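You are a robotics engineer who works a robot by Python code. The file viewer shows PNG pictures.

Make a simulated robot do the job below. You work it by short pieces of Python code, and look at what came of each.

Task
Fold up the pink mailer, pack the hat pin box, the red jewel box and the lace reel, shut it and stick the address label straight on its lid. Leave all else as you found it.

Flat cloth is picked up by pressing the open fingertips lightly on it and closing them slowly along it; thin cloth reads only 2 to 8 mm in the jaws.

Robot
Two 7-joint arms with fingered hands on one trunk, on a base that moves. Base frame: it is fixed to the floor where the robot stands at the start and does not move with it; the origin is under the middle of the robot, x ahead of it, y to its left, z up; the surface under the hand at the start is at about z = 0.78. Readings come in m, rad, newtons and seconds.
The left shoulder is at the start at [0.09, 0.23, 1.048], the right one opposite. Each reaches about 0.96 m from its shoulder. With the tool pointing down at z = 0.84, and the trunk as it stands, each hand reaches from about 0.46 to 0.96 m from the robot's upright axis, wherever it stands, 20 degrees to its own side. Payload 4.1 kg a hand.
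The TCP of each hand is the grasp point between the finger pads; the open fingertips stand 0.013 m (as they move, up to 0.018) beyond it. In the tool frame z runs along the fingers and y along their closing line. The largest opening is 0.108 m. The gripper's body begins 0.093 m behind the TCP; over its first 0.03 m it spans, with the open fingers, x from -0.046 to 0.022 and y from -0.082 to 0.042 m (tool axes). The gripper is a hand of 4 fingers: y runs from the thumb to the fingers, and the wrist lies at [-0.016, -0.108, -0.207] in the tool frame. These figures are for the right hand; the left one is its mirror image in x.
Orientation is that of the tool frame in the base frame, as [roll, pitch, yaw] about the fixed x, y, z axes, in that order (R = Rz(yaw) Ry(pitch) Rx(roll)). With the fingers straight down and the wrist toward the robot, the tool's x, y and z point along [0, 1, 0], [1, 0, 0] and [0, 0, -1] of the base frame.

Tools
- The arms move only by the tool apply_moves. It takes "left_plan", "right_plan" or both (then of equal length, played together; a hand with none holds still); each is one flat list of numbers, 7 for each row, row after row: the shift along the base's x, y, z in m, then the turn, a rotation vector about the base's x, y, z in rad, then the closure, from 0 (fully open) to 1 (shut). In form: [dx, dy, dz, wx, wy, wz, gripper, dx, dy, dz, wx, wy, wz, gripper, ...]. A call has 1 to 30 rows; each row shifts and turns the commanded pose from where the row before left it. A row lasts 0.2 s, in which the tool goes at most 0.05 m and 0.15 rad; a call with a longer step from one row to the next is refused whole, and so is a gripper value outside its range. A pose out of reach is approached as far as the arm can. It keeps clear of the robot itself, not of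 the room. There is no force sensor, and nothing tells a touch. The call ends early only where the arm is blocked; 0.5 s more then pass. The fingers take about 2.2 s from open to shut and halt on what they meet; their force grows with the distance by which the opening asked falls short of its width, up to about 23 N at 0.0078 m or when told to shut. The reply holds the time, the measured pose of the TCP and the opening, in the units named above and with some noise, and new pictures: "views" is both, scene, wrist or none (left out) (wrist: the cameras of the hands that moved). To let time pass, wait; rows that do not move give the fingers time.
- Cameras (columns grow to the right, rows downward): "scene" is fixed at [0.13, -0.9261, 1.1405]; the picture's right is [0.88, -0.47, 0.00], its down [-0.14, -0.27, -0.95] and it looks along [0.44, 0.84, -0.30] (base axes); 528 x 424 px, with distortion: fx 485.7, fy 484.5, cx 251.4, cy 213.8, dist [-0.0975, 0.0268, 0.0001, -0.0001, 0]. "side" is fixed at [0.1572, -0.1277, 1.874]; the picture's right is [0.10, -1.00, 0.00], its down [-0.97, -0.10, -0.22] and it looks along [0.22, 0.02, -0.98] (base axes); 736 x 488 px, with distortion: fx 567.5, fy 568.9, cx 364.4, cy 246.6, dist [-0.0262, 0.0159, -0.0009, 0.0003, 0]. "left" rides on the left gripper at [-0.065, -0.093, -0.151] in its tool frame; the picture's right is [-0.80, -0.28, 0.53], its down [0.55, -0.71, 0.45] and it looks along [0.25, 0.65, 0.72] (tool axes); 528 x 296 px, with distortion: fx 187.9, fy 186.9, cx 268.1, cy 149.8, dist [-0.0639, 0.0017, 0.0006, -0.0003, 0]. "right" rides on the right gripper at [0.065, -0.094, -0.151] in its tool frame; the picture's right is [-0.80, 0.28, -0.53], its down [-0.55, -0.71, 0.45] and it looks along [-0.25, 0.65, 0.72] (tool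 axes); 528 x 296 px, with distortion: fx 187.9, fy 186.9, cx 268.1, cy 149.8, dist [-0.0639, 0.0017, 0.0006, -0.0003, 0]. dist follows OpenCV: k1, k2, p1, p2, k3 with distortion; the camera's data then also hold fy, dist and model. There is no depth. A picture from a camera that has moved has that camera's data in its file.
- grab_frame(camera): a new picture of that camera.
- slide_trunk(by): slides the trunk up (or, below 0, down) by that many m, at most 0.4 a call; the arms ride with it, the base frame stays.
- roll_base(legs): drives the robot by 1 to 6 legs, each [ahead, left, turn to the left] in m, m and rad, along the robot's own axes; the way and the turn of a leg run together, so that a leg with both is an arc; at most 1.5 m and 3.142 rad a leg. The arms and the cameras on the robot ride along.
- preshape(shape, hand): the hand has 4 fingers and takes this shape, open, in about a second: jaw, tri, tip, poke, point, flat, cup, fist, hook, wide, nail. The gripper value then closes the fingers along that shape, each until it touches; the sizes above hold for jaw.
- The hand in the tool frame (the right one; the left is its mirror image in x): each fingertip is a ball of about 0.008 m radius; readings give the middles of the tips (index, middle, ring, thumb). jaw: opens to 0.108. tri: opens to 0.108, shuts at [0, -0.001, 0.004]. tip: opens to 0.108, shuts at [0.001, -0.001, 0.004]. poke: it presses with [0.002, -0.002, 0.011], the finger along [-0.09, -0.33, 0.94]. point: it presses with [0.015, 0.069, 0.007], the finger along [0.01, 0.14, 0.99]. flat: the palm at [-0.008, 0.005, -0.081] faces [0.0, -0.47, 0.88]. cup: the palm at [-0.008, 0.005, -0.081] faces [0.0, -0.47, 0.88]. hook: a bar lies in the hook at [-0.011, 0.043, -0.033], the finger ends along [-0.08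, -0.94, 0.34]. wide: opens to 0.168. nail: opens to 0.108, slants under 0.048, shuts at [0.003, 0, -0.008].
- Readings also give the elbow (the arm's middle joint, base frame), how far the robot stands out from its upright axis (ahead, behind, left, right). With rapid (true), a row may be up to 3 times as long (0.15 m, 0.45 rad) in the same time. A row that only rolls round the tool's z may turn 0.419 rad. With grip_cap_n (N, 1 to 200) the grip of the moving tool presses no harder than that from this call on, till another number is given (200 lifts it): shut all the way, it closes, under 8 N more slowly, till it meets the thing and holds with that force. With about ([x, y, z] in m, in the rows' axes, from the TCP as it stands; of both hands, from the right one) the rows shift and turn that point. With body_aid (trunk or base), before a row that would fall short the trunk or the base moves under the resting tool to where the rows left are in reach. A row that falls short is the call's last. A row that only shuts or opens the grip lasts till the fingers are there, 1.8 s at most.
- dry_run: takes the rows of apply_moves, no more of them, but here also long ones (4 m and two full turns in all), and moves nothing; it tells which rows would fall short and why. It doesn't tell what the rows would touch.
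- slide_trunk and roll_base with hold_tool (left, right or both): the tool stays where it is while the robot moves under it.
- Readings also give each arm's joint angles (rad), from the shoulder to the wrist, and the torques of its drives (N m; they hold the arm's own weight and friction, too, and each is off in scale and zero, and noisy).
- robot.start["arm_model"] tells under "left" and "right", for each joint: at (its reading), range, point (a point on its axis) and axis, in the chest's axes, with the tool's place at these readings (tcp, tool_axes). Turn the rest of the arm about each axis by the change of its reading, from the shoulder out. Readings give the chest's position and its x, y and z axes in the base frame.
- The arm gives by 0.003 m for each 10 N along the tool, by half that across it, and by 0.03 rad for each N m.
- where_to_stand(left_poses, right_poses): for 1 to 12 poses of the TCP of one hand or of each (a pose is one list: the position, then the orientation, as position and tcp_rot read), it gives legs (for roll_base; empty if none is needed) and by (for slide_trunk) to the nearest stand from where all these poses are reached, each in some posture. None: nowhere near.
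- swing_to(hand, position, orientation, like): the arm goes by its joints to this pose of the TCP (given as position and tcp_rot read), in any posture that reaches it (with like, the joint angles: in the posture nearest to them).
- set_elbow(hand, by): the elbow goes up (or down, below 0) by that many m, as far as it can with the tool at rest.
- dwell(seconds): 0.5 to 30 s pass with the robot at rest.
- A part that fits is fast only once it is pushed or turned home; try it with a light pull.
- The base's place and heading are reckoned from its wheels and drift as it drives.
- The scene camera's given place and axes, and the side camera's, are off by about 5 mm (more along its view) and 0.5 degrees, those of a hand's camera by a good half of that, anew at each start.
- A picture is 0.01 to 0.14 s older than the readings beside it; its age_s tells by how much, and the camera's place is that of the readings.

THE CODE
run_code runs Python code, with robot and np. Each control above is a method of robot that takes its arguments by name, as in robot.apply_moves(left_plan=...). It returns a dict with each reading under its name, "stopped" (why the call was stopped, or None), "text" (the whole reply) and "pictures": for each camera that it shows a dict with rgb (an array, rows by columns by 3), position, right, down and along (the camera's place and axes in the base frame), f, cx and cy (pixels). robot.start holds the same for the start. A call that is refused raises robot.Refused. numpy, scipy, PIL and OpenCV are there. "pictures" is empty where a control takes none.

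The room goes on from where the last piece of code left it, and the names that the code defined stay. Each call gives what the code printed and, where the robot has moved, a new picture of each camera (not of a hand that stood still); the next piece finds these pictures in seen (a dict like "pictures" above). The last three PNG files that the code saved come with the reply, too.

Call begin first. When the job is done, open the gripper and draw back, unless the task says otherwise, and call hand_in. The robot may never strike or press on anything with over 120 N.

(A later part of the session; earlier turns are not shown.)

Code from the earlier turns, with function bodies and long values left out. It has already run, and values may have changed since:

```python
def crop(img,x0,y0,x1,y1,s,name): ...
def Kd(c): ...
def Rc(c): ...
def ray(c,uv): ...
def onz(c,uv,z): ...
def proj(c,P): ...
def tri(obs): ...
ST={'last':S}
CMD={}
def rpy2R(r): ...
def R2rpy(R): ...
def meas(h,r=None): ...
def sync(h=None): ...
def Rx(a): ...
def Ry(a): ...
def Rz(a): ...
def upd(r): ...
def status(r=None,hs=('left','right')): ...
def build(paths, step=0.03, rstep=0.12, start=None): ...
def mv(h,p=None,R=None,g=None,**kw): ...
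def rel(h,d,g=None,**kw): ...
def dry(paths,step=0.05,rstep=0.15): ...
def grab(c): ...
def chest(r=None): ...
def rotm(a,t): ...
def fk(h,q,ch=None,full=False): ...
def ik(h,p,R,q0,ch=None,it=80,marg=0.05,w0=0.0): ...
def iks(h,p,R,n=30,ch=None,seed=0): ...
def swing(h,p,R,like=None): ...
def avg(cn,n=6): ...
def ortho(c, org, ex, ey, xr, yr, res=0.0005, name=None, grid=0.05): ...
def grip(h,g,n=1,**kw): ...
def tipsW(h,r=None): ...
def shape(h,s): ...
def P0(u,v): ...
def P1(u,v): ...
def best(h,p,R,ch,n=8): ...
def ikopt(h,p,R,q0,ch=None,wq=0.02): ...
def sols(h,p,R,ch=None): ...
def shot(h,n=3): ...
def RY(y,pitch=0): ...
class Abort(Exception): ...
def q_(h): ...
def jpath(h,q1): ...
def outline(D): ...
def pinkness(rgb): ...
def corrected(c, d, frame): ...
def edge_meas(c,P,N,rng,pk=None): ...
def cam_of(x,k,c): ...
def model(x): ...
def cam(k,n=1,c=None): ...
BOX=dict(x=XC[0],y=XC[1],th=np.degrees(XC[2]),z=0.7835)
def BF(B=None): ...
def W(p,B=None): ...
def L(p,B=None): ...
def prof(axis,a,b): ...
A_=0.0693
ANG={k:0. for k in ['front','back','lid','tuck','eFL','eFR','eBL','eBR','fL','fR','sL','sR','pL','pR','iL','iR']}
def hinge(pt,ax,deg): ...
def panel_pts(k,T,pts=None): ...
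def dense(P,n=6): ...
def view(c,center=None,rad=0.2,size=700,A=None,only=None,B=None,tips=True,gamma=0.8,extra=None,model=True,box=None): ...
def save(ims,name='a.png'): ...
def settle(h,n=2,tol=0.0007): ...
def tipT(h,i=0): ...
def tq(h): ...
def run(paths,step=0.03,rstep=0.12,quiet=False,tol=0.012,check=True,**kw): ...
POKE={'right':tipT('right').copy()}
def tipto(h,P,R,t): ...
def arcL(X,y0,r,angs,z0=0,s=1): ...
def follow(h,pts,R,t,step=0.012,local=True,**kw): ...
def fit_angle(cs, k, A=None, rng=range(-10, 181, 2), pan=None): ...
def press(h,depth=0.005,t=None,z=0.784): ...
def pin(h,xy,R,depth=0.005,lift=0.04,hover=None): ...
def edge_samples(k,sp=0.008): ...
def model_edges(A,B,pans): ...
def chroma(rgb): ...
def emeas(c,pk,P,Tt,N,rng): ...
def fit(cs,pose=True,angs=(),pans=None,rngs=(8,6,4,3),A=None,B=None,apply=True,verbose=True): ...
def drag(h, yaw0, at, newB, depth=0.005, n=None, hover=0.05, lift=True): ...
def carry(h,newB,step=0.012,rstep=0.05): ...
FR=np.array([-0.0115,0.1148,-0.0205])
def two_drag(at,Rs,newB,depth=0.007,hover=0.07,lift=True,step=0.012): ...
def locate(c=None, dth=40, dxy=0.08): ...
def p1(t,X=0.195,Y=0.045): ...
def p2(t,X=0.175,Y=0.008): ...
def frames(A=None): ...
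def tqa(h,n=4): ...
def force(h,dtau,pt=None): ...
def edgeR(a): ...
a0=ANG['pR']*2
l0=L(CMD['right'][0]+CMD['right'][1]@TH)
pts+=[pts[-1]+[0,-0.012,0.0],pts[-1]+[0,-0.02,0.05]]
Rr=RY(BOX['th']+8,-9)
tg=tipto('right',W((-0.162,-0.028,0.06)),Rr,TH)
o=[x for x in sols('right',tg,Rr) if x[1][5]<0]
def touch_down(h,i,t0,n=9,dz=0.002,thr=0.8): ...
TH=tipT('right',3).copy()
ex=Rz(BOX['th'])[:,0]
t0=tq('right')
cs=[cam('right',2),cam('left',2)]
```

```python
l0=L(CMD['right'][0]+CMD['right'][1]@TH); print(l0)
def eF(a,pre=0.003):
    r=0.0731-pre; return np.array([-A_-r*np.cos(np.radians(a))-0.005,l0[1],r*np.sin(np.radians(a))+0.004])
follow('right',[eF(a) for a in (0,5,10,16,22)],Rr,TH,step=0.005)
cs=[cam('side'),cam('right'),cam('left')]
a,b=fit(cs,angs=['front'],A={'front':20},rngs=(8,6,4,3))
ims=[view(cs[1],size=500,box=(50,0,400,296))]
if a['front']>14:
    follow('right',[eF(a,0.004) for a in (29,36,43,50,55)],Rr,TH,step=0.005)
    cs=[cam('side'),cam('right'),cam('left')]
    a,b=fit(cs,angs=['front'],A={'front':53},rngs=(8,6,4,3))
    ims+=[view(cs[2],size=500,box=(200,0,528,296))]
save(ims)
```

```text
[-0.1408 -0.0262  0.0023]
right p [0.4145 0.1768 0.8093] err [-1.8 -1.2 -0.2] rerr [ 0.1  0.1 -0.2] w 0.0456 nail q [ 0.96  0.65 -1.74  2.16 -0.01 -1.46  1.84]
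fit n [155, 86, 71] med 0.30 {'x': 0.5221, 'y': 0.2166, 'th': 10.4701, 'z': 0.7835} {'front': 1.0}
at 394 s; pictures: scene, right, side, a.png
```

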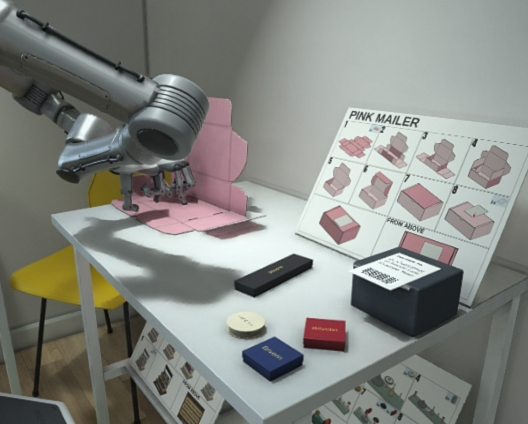

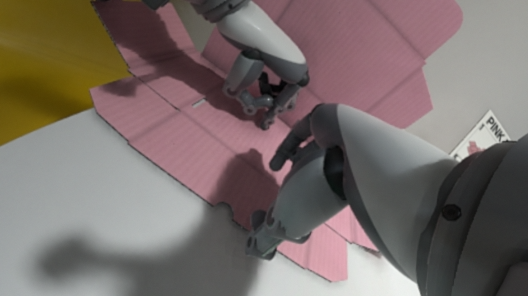

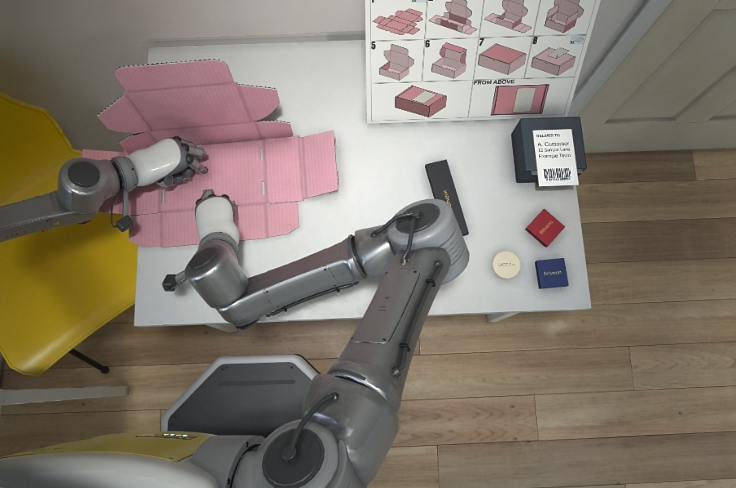

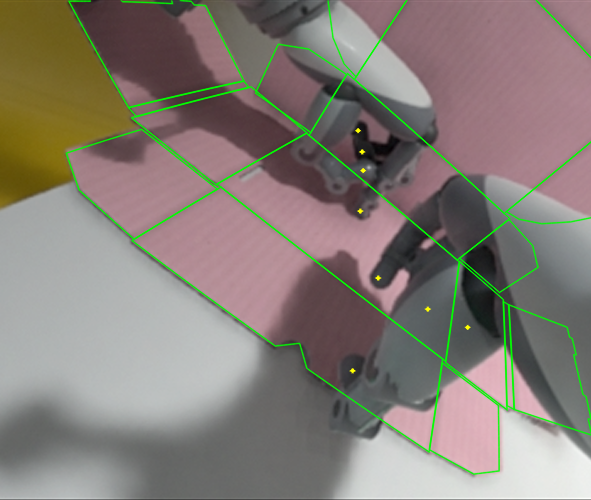

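```python
ANG['front']=0
def nail_engage(h,start,dirn,R,maxn=8,fth=8):
    global TH
    follow(h,[np.array(start)+[0,0,0.02],start],R,TH,step=0.015,quiet=True); settle(h)
    t0=tq(h); T0=tipT(h,3).copy(); touch_down(h,3,T0)
    d=Rz(BOX['th'])@np.array(dirn,float)
    for i in range(maxn):
        rel(h,d*0.0035,quiet=True,check=False)
        F=force(h,tq(h)-t0,tipsW(h)[3])
        print(i,L(tipsW(h))[3].round(4),((tipT(h,3)-T0)*1000).round(1),F.round(1))
        if F@d<-fth and i>3: break
    return t0
t0=nail_engage('right',(-0.160,-0.028,0.014),(1,0,0),Rr,fth=9)
ims=[]
for i in range(5):
    rel('right',np.array([0,0,0.003])+ex*0.0004,quiet=True,check=False)
    F=force('right',tq('right')-t0,tipsW('right')[3]); print(L(tipsW('right'))[3].round(4),F.round(1),L(tipsW('left'))[0])
    ims.append(view(cam('left'),W((-0.14,-0.03,0.01)),0.035,350,gamma=0.5,model=False))
save(ims)
```

```text
touch 4 zerr 0.4 [0.796  0.8336 0.8421 0.7874] [1.5 0.4 0. ]
0 [-0.1575 -0.0308  0.005 ] [ 0.3 -0.1 -0.2] [-2.4 -1.1  6.4]
1 [-0.1531 -0.0308  0.0055] [ 0.3 -0.1 -0.2] [-1.2  0.5  2.9]
2 [-0.1502 -0.0299  0.0055] [1.4 0.8 0.1] [-1.  -0.1  3.8]
3 [-0.1481 -0.0301  0.0059] [ 0.7 -1.8 -0.7] [-4.3 -0.3  5. ]
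4 [-0.1485 -0.0318  0.0046] [ 0.  -3.   0.4] [-6.   0.   4.8]
5 [-0.1441 -0.0335  0.0056] [ 0.  -3.   0.4] [-7.2 -2.4  5.1]
6 [-0.1371 -0.0312  0.0058] [-0.2  0.  -0.6] [-10.2  -4.2   6.8]
[-0.1349 -0.0307  0.0057] [-7.1 -1.6  0. ] [0.0116 0.0155 0.0047]
[-0.135  -0.0299  0.0078] [-6.5 -4.2  0. ] [0.011  0.0165 0.0051]
[-0.136  -0.0306  0.012 ] [-7.7 -2.4  0.2] [0.0109 0.0166 0.0051]
[-0.1362 -0.0307  0.0148] [-4.4 -1.4 -2.3] [0.011  0.0165 0.0051]
[-0.1346 -0.0305  0.0181] [-4.6 -0.8 -1.4] [0.011  0.0165 0.0051]
at 406 s; pictures: scene, right, side, a.png
```

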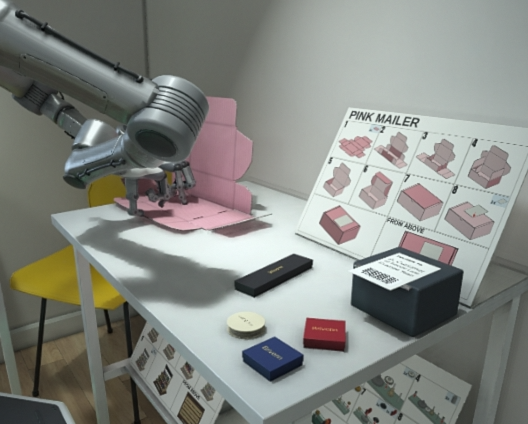

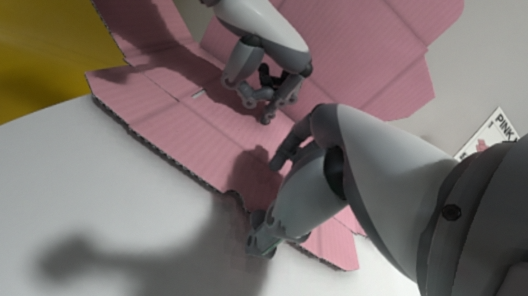

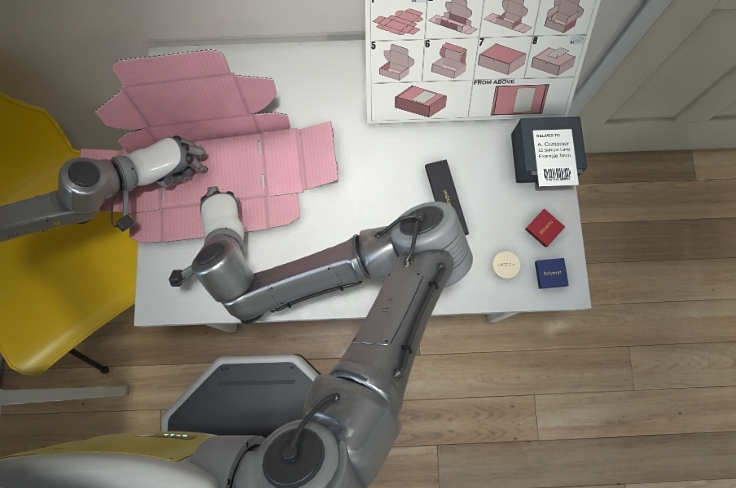

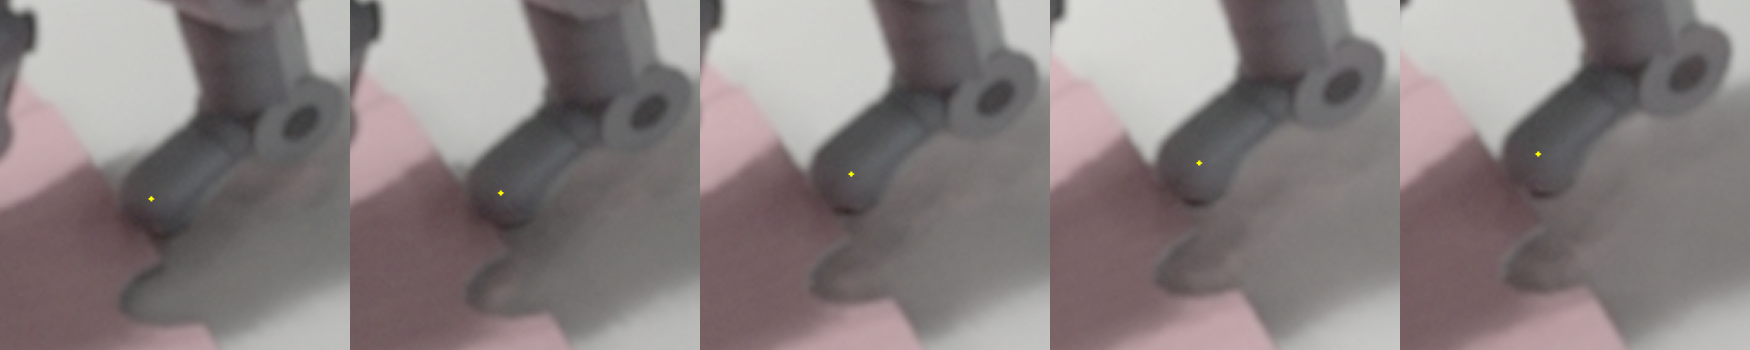

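```python
rel('left',(0,0,-0.004),quiet=True,check=False,tol=0.02); status(hs=['left']); print(tipT('left'))
cs=[cam('side'),cam('right'),cam('left')]
a,b=fit(cs,angs=['front'],A={'front':8},rngs=(10,8,6,4,3))
ex=Rz(BOX['th'])[:,0]
print(L(tipsW('right'))[3],L(CMD['right'][0]+CMD['right'][1]@TH))
def arc_step(da,pre=0.0005):
    a0=np.radians(ANG['front']); a1=a0+np.radians(da); r=0.0731
    d=np.array([-r*(np.cos(a1)-np.cos(a0)),0,r*(np.sin(a1)-np.sin(a0))])+pre*np.array([np.cos(a1),0,-np.sin(a1)])
    rel('right',Rz(BOX['th'])@d,quiet=True,check=False,tol=0.02); ANG['front']+=da
for i in range(4):
    arc_step(4,0.0008)
    F=force('right',tq('right')-t0,tipsW('right')[3]); print(ANG['front'],L(tipsW('right'))[3].round(4),F.round(1))
cs=[cam('side'),cam('right'),cam('left')]
a,b=fit(cs,angs=['front'],rngs=(10,8,6,4,3))
save([view(cs[1],size=500,box=(50,0,400,296)),view(cs[2],W((-0.14,-0.03,0.02)),0.06,500,gamma=0.5)])
```

```text
left p [0.5283 0.2405 0.7908] err [ 2.9  3.1 10.1] rerr [-0.7 -0.6  0.1] w 0.0 poke q [ 0.87  0.76 -1.49  1.52 -0.5  -0.02  1.61]
[-0.0022  0.0041  0.0042]
fit n [134, 88, 64] med 0.41 {'x': 0.5321, 'y': 0.22, 'th': 12.7072, 'z': 0.7835} {'front': 0.4}
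[-0.1411 -0.0256  0.0202] [-0.145  -0.0238  0.019 ]
4.407956396425596 [-0.1459 -0.0263  0.0223] [-0.5  0.1  0.1]
8.407956396425597 [-0.1431 -0.025   0.0261] [-0.9 -0.6  0.9]
12.407956396425597 [-0.1418 -0.0239  0.0317] [-0.8 -0.1  0.5]
16.407956396425597 [-0.1406 -0.0248  0.037 ] [-1.3 -0.8  1.1]
fit n [143, 79, 65] med 0.34 {'x': 0.5327, 'y': 0.2199, 'th': 12.7363, 'z': 0.7835} {'front': 0.4}
at 409 s; pictures: scene, right, side, a.png
```

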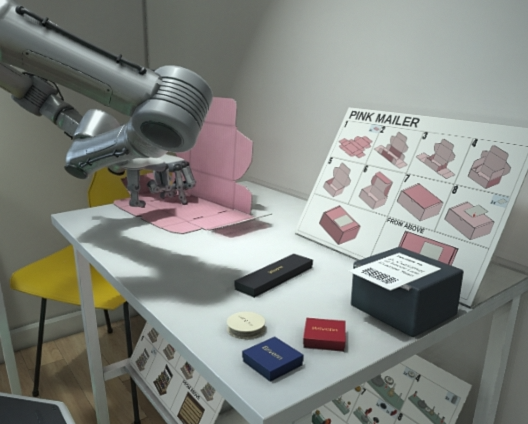

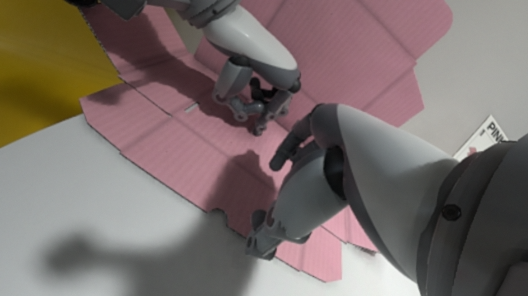

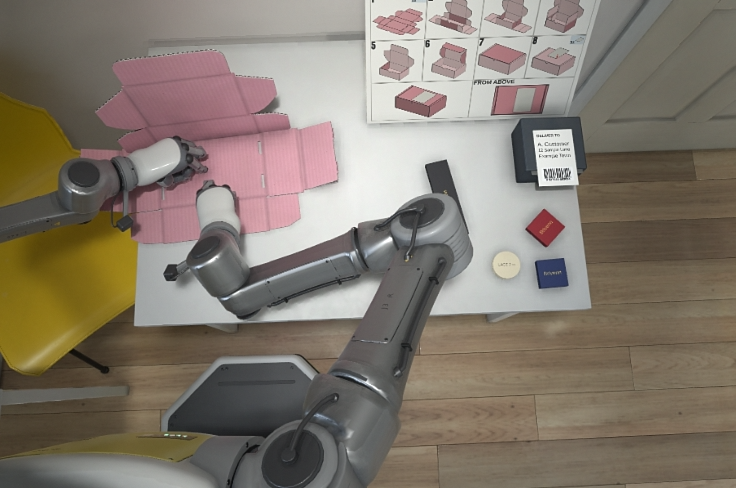

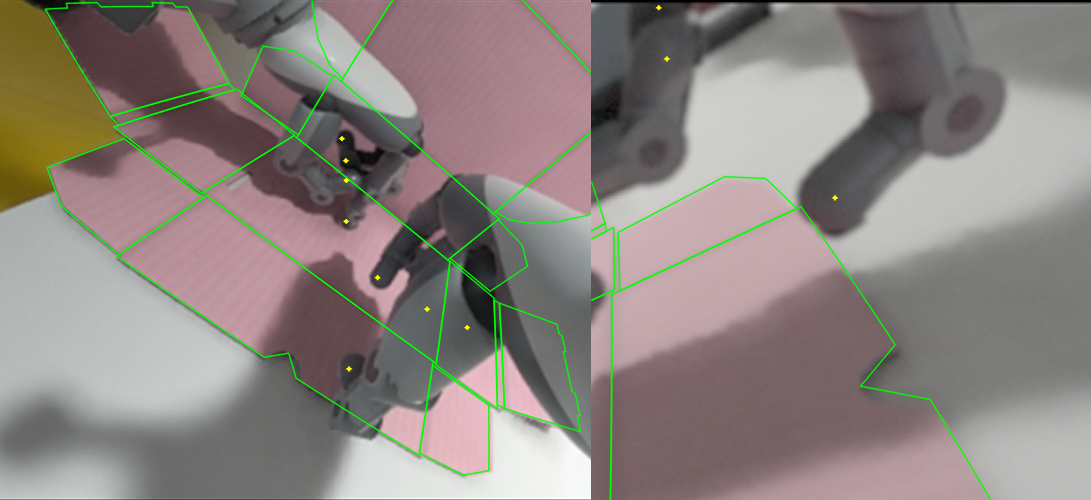

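```python
ANG['front']=0
Rr=RY(BOX['th']+8,-26)
follow('right',[(-0.17,-0.03,0.04)],CMD['right'][1],TH,step=0.015,quiet=True)
follow('right',[(-0.17,-0.035,0.028)],Rr,TH,step=0.015); settle('right'); print(ST['last']['right_elbow'])
rel('left',(0,0,0.03),quiet=True,tol=0.02)
Rl=RY(BOX['th']-45,-35)
follow('left',[(-0.01,0.05,0.10),(0.02,0.04,0.19)],Rl,POKE['left'],step=0.025)
follow('left',[(0.07,0.03,0.19),(0.11,0.02,0.185),(0.15,0.01,0.175)],Rl,POKE['left'],step=0.012)
cs=[cam('side'),cam('right'),cam('scene')]
save([view(cs[0],W((0.0,0,0.05)),0.25,500),view(cs[1],size=500,box=(50,0,400,296)),view(cs[2],W((0.0,0,0.1)),0.25,500)])
```

```text
right p [0.4027 0.1591 0.816 ] err [-1.3 -1.2 -0.7] rerr [-0.1 -0.1 -0.2] w 0.0458 nail q [ 0.86  0.7  -1.85  2.13 -0.48 -1.49  1.92]
[0.326, -0.2337, 1.0388]
left p [0.5477 0.2689 0.9746] err [ 4.9  1.5 -0.7] rerr [ 0.  -0.3 -0. ] w 0.0 poke q [ 0.98  0.98 -1.43  1.98 -0.36 -0.53  1.7 ]
left p [0.6773 0.2695 0.9584] err [ 1.1  2.7 -1.9] rerr [-0.  -0.4 -0. ] w 0.0 poke q [ 1.04  0.77 -1.35  1.48 -0.3  -0.24  1.66]
at 419 s; pictures: scene, right, left, side, a.png
```

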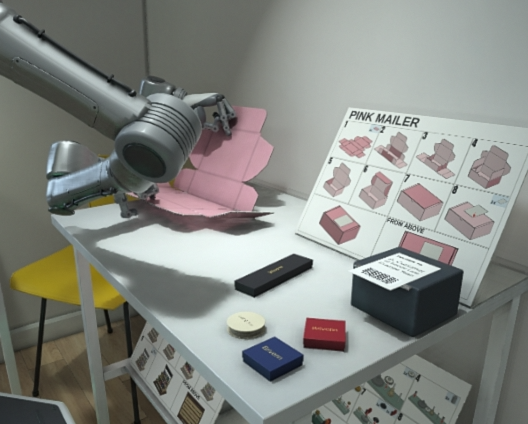

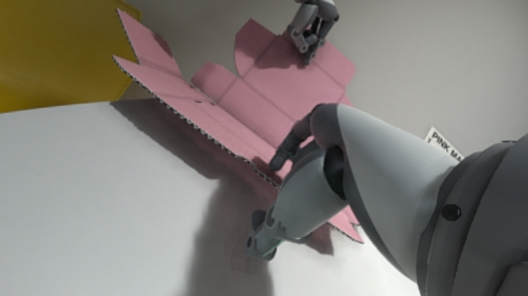

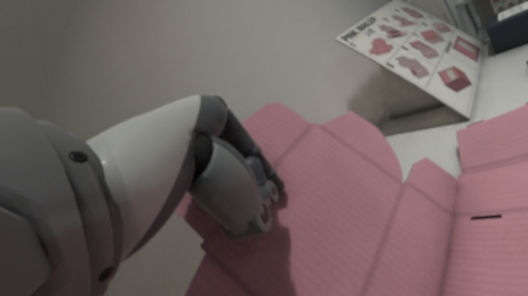

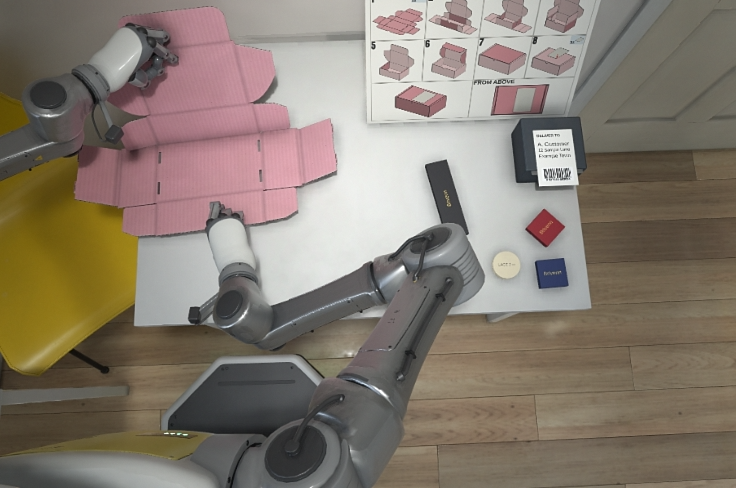

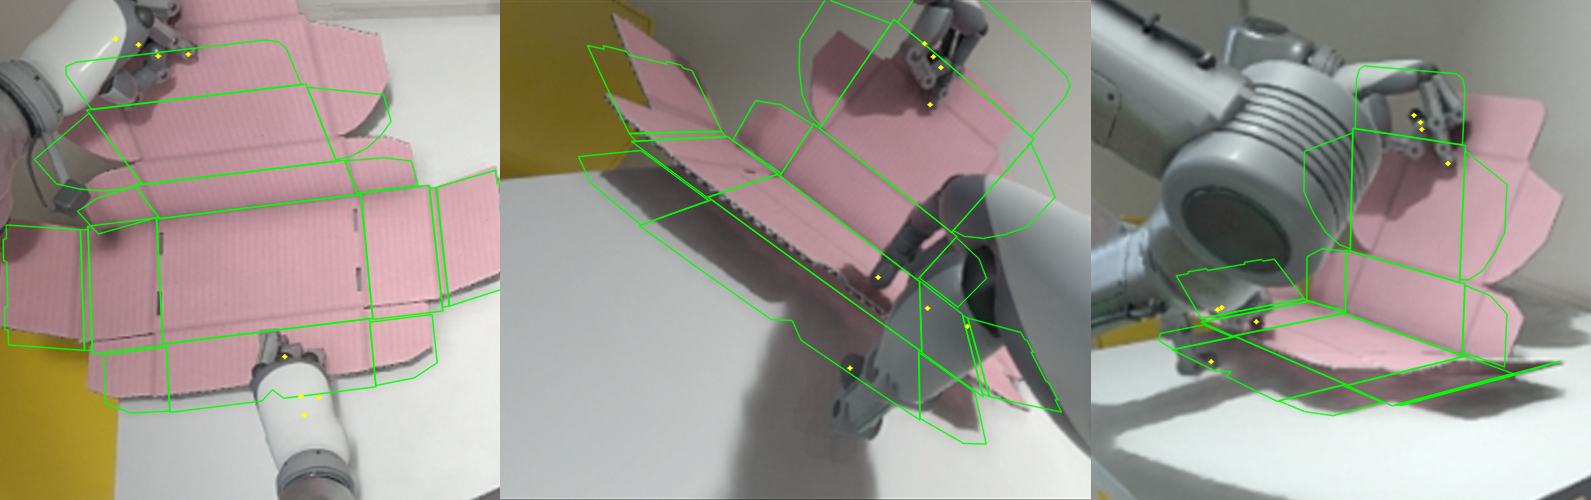

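```python
follow('right',[(-0.165,-0.035,0.022),(-0.14,-0.035,0.021),(-0.122,-0.035,0.022)],Rr,TH,step=0.01); settle('right')
follow('left',[(0.11,0.02,0.185),(0.07,0.03,0.19),(0.02,0.04,0.19)],Rl,POKE['left'],step=0.012,quiet=True)
cs=[cam('side'),cam('right'),cam('left')]
save([view(cs[0],W((0.0,0,0.05)),0.25,500),view(cs[1],size=500,box=(50,0,400,296)),view(cs[2],W((-0.13,-0.03,0.03)),0.08,500,gamma=0.6)])
```

```text
right p [0.4506 0.1715 0.8108] err [-0.2  0.6  0.1] rerr [ 0.2  0.1 -0.1] w 0.0458 nail q [ 0.9   0.69 -1.8   2.03 -0.42 -1.38  1.93]
at 424 s; pictures: scene, right, left, side, a.png
```

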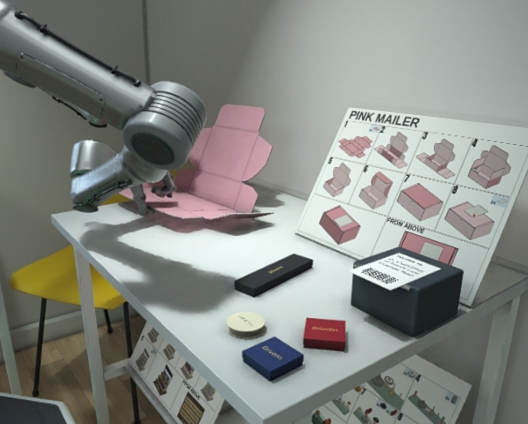

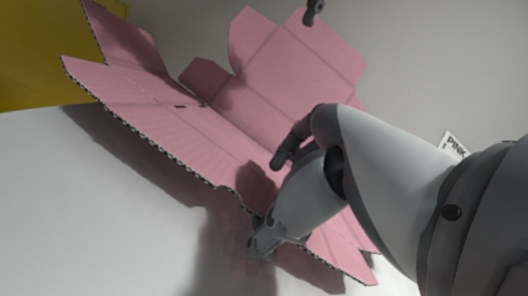

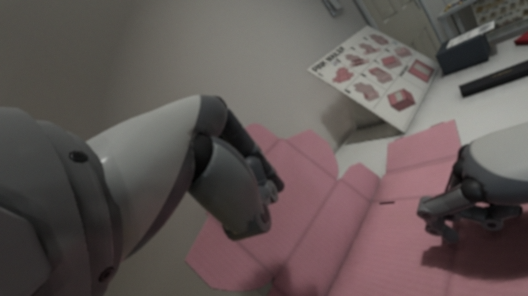

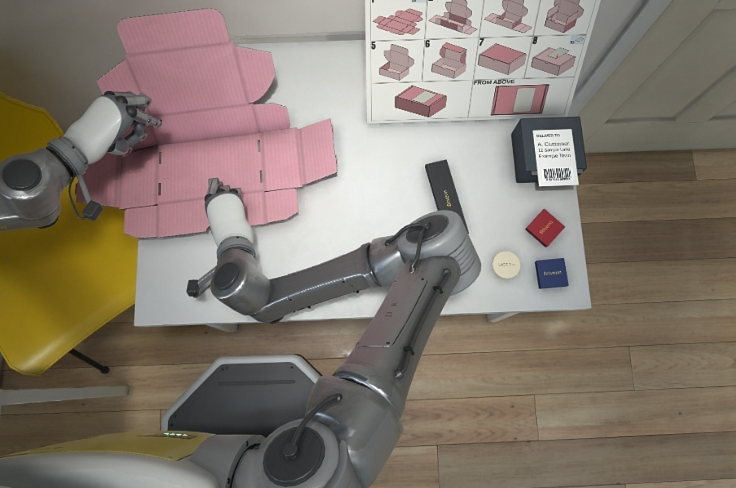

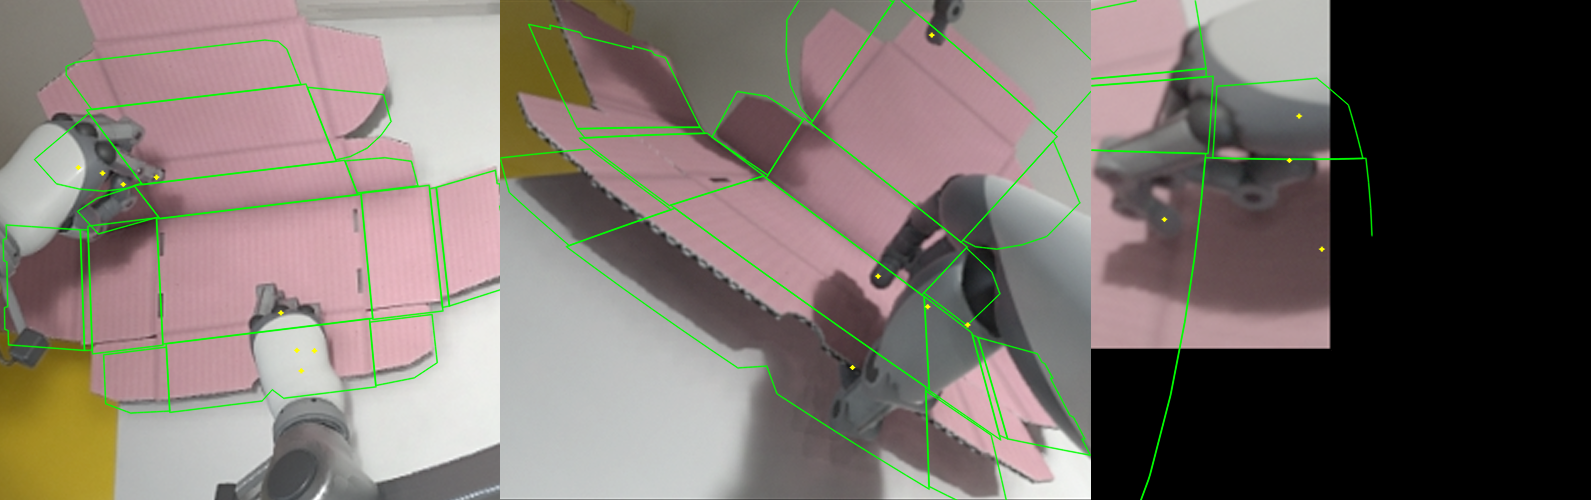

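```python
Rl=RY(BOX['th']-62,-22)
pin('left',(0.012,0.012),Rl,depth=0.011,lift=0.0,hover=0.05)
cs=[cam('side'),cam('right'),cam('scene')]
a,b=fit(cs,angs=['front','back','lid'],A={'front':30,'back':82},rngs=(12,10,8,6,4,3))
print(L(tipsW('right')))
save([view(cs[0],W((0.0,0,0.05)),0.25,500),view(cs[1],size=500,box=(50,0,400,296)),view(cs[2],W((0.0,0,0.1)),0.25,500)])
```

```text
pin left tip local [0.0083 0.0114 0.0071] bend [-0.4 -1.4  0.2] zerr 8.9
fit n [150, 90, 106] med 0.26 {'x': 0.5344, 'y': 0.22, 'th': 13.077, 'z': 0.7835} {'front': 25.7, 'back': 75.0, 'lid': -3.1}
[[-0.0694 -0.0244  0.0447]
 [-0.1176 -0.0418  0.0684]
 [-0.1225 -0.0598  0.075 ]
 [-0.1253 -0.0345  0.0174]]
at 428 s; pictures: scene, left, side, a.png
```

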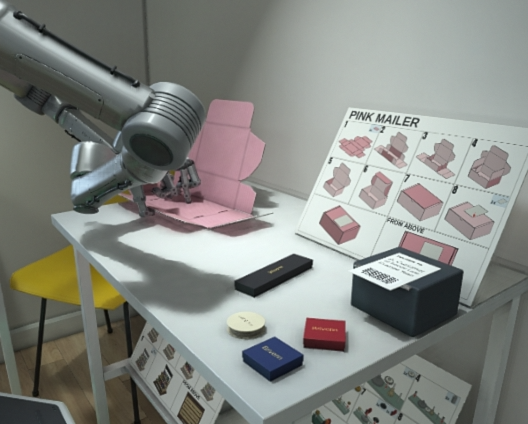

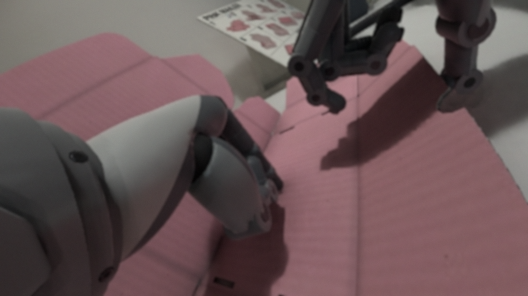

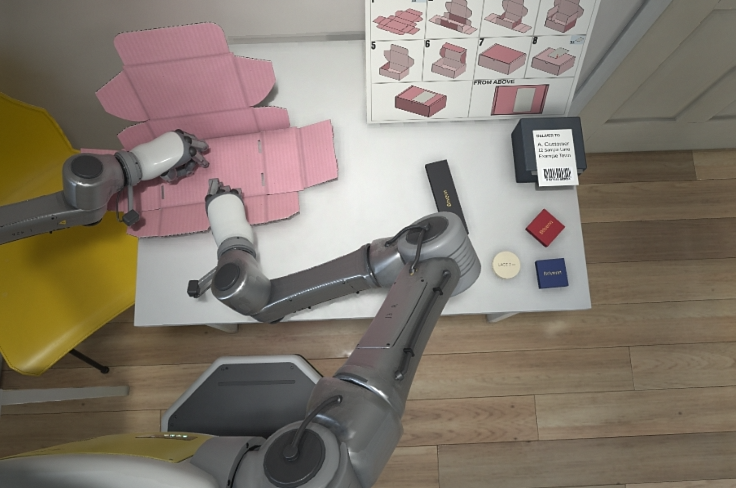

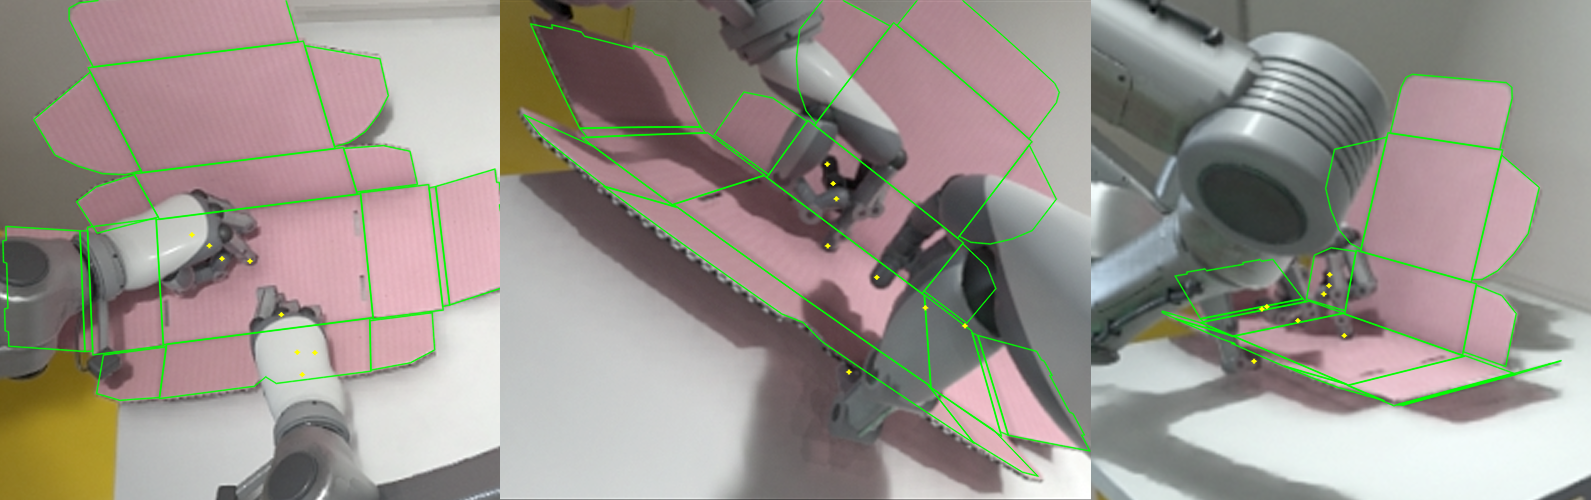

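```python
def arcX(Y,x0,r,angs,s=-1): return [(x0+s*r*np.cos(np.radians(a)),Y,r*np.sin(np.radians(a))) for a in angs]
follow('right',arcX(-0.032,-A_,0.056,[22,30,38,46,54,61]),Rr,TH,step=0.008)
cs=[cam('side'),cam('right'),cam('scene')]
a,b=fit(cs,angs=['front','back','lid'],A={'front':68},rngs=(10,8,6,4,3))
print(L(tipsW('right'))[3],L(tipsW('left'))[0],tipT('left'))
follow('right',arcX(-0.032,-A_,0.058,[50,40,30])+[(-0.15,-0.035,0.03),(-0.16,-0.04,0.08)],Rr,TH,step=0.012,quiet=True)
cs=[cam('side'),cam('right'),cam('scene')]
a,b=fit(cs,angs=['front','back','lid'],A={'front':38},rngs=(10,8,6,4,3))
save([view(cs[0],W((0.0,0,0.05)),0.25,500),view(cs[1],size=500,box=(50,0,400,296))])
```

```text
right p [0.4758 0.1795 0.8367] err [-1.3  0.4 -1. ] rerr [ 0.2 -0.  -0.2] w 0.0455 nail q [ 0.96  0.7  -1.78  2.04 -0.34 -1.35  1.92]
fit n [174, 147, 179] med 0.30 {'x': 0.5368, 'y': 0.2185, 'th': 14.2414, 'z': 0.7835} {'front': 67.6, 'back': 73.7, 'lid': -0.1}
[-0.0992 -0.0274  0.0482] [0.0113 0.0124 0.0056] [-0.0015  0.0035  0.0039]
fit n [157, 112, 133] med 0.42 {'x': 0.5395, 'y': 0.2194, 'th': 14.3341, 'z': 0.7835} {'front': 32.3, 'back': 77.0, 'lid': -3.6}
at 433 s; pictures: scene, right, left, side, a.png
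```

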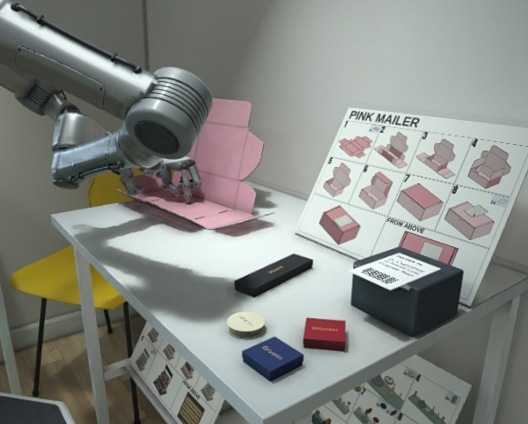

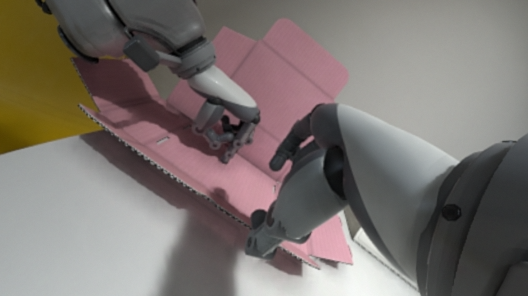

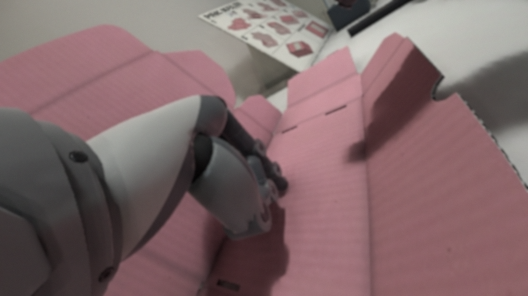

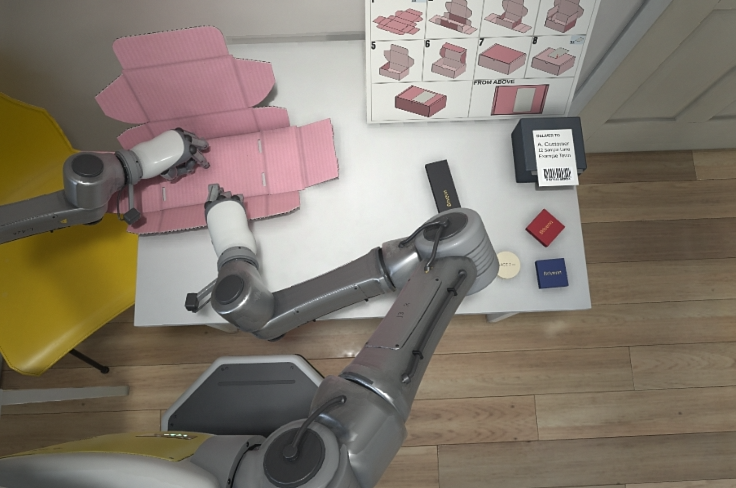

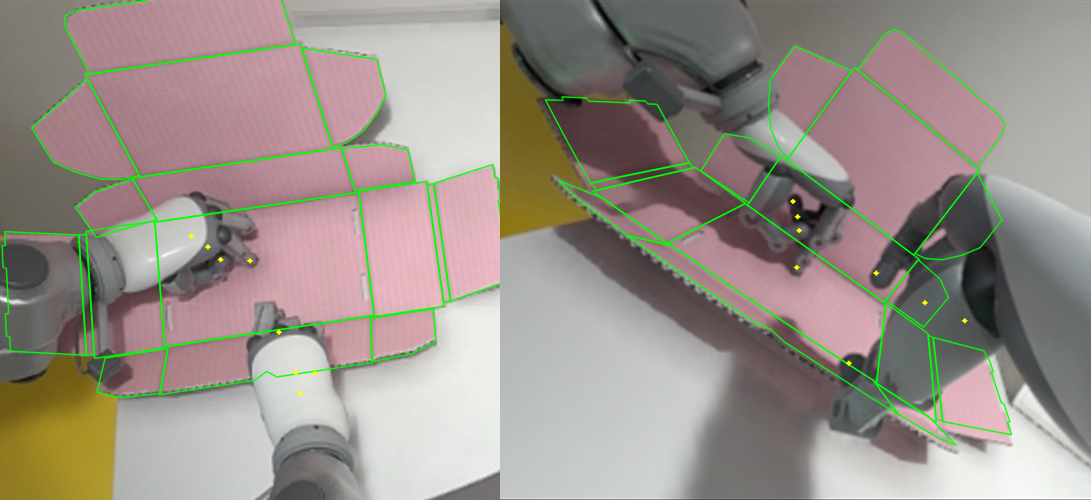

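```python
Rl=RY(BOX['th']-68,-22)
pin('left',(0.026,0.005),Rl,depth=0.011,lift=0.025,hover=0.02)
rel('right',Rz(BOX['th'])@np.array([-0.02,-0.04,0.03]),quiet=True)
Rr=RY(BOX['th']+22,-3)
mv('right',tipto('right',W((-0.17,-0.03,0.08)),Rr,FR),Rr); print(ST['last']['right_elbow'])
shape('right','flat')
cs=[cam('side'),cam('right'),cam('scene')]
a,b=fit(cs,angs=['front','back','lid'],rngs=(8,6,4,3))
pts=[(-0.16,-0.005,0.013)]+arcX(0.0,-A_,0.056,[14,25,40,55,70,85])+arcX(0.0,-A_,0.054,[100,112,124])
dry({'right':[(tipto('right',W(p),Rr,FR),Rr) for p in pts]})
```

```text
pin left tip local [0.026  0.0057 0.0056] bend [0.7 0.2 0.8] zerr 9.3
right p [0.2844 0.0925 0.8357] err [ 0.5  2.3 -1.3] rerr [ 0.3  0.2 -0.3] w 0.0458 nail q [ 1.27  0.81 -2.35  2.51 -0.26 -1.35  2.07]
[0.384, -0.234, 1.1767]
fit n [157, 90, 163] med 0.21 {'x': 0.5319, 'y': 0.2198, 'th': 13.9159, 'z': 0.7835} {'front': 36.6, 'back': 76.3, 'lid': -2.4}
every row is in reach
right fingertips at the last pose, as now bent (base frame): [[0.471, 0.223, 0.834], [0.494, 0.209, 0.828], [0.5, 0.185, 0.833], [0.429, 0.194, 0.834]]
at 442 s; pictures: scene, right, left, side
```

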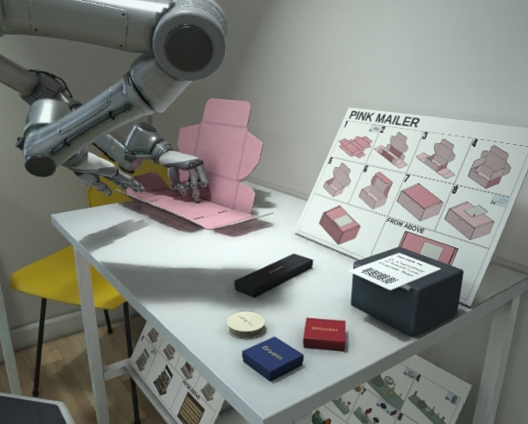

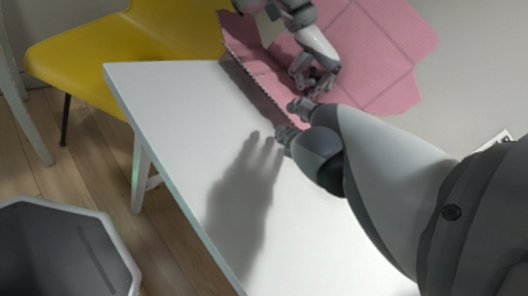

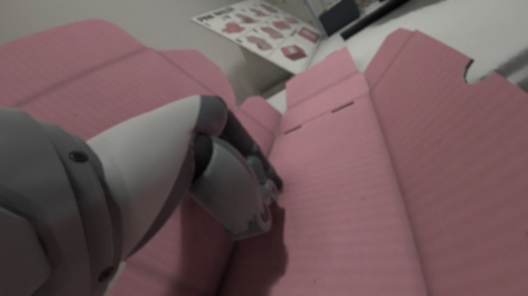

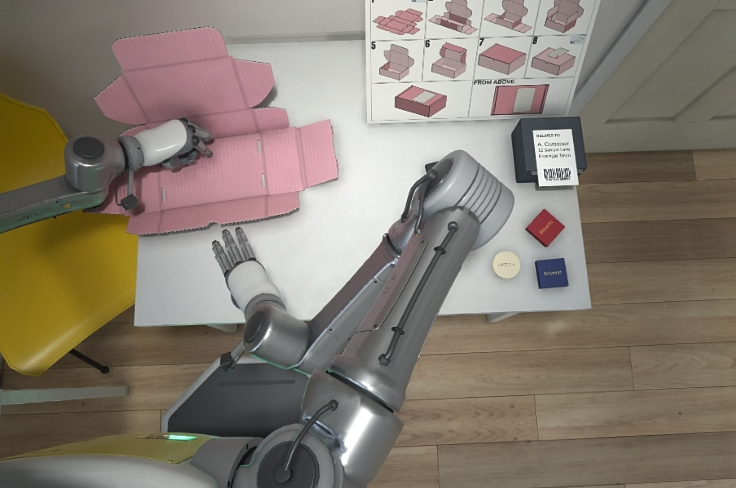

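```python
follow('right',[(-0.16,0.01,0.04),(-0.15,0.016,0.013)]+arcX(0.017,-A_,0.057,[14,25,40,55,70,85]),Rr,FR,step=0.01)
cs=[cam('side'),cam('right'),cam('scene')]
a,b=fit(cs,angs=['front','back','lid'],A={'front':92},rngs=(10,8,6,4,3))
print(L(tipsW('right')),L(tipsW('left'))[0],tipT('left'))
ims=[view(cs[0],W((0.0,0,0.05)),0.2,500)]
follow('right',arcX(0.017,-A_,0.055,[97,108,118,127]),Rr,FR,step=0.008)
cs=[cam('side'),cam('right'),cam('scene')]
a,b=fit(cs,angs=['front','back','lid'],A={'front':130},rngs=(10,8,6,4,3))
print(L(tipsW('right')),L(tipsW('left'))[0],tipT('left'))
save(ims+[view(cs[0],W((0.0,0,0.05)),0.2,500),view(cs[2],W((0.0,0,0.05)),0.2,500)])
```

```text
right p [0.3584 0.1608 0.8145] err [1.  0.4 0.7] rerr [ 0.2  0.3 -0.2] w 0.0 flat q [ 1.25  0.73 -2.09  2.28 -0.01 -1.18  1.94]
fit n [186, 115, 218] med 0.18 {'x': 0.5324, 'y': 0.2201, 'th': 13.6579, 'z': 0.7835} {'front': 93.8, 'back': 76.0, 'lid': -2.1}
[[-0.094   0.0345  0.0635]
 [-0.0737  0.0166  0.0598]
 [-0.0723 -0.01    0.0662]
 [-0.1406  0.0158  0.0636]] [0.0345 0.0036 0.0056] [-0.0019  0.0009  0.0042]
right p [0.3956 0.169  0.8027] err [ 0.7 -1.   1.8] rerr [ 0.4 -0.2  0.1] w 0.0 flat q [ 1.26  0.72 -2.07  2.16  0.   -1.07  1.92]
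fit n [175, 141, 233] med 0.23 {'x': 0.532, 'y': 0.2197, 'th': 13.6568, 'z': 0.7835} {'front': 132.2, 'back': 75.6, 'lid': -1.8}
[[-0.0559  0.0343  0.0524]
 [-0.0364  0.0162  0.046 ]
 [-0.0372 -0.0104  0.0466]
 [-0.1024  0.0154  0.0522]] [0.0342 0.0046 0.0052] [-0.0021 -0.0003  0.0027]
at 449 s; pictures: scene, right, side, a.png
```

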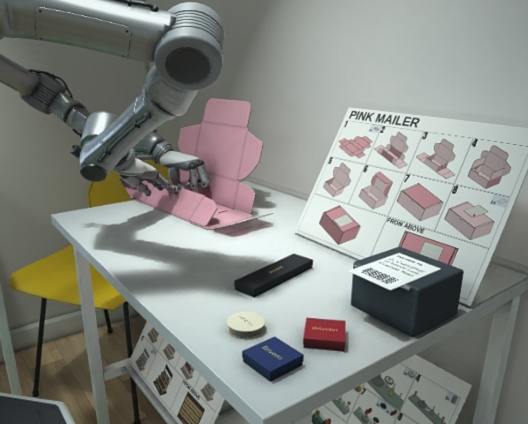

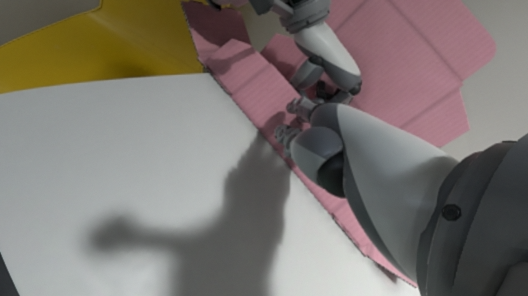

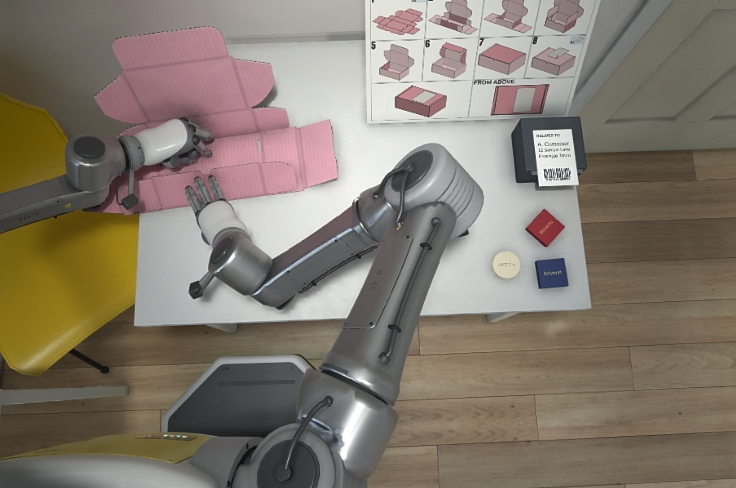

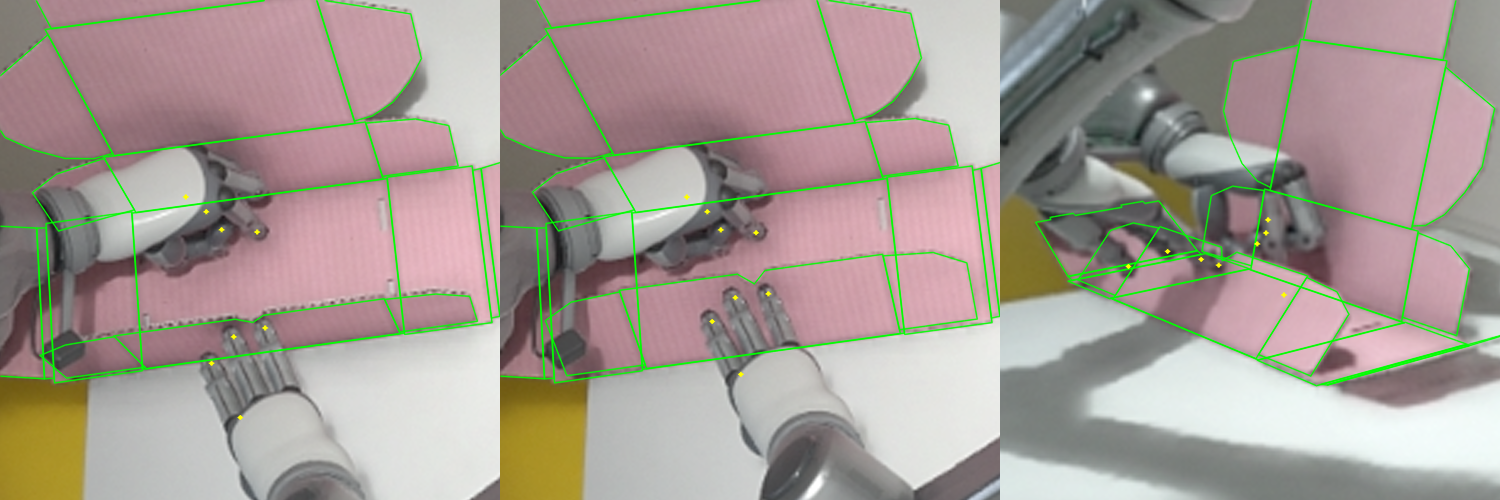

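```python
follow('right',arcX(0.017,-A_,0.055,[134]),Rr,FR,step=0.008,quiet=True)
cs=[cam('side'),cam('right'),cam('scene')]
a,b=fit(cs,angs=['front'],A={'front':138},rngs=(6,4,3))
follow('right',arcX(0.017,-A_,0.055,[120,105,90,75,62])+[(-0.115,0.0,0.05)],Rr,FR,step=0.015,quiet=True)
cs=[cam('side'),cam('right'),cam('scene')]
a,b=fit(cs,angs=['front','back','lid'],A={'front':90},rngs=(10,8,6,4,3))
save([view(cs[0],W((0.0,0,0.05)),0.2,500),view(cs[1],size=500,box=(50,0,400,296)),view(cs[2],W((0.0,0,0.05)),0.2,500)])
```

```text
fit n [177, 139, 229] med 0.23 {'x': 0.5319, 'y': 0.2197, 'th': 13.6464, 'z': 0.7835} {'front': 135.0}
fit n [196, 110, 248] med 0.23 {'x': 0.5323, 'y': 0.2198, 'th': 13.7125, 'z': 0.7835} {'front': 88.9, 'back': 75.9, 'lid': -2.2}
at 452 s; pictures: scene, right, side, a.png
```

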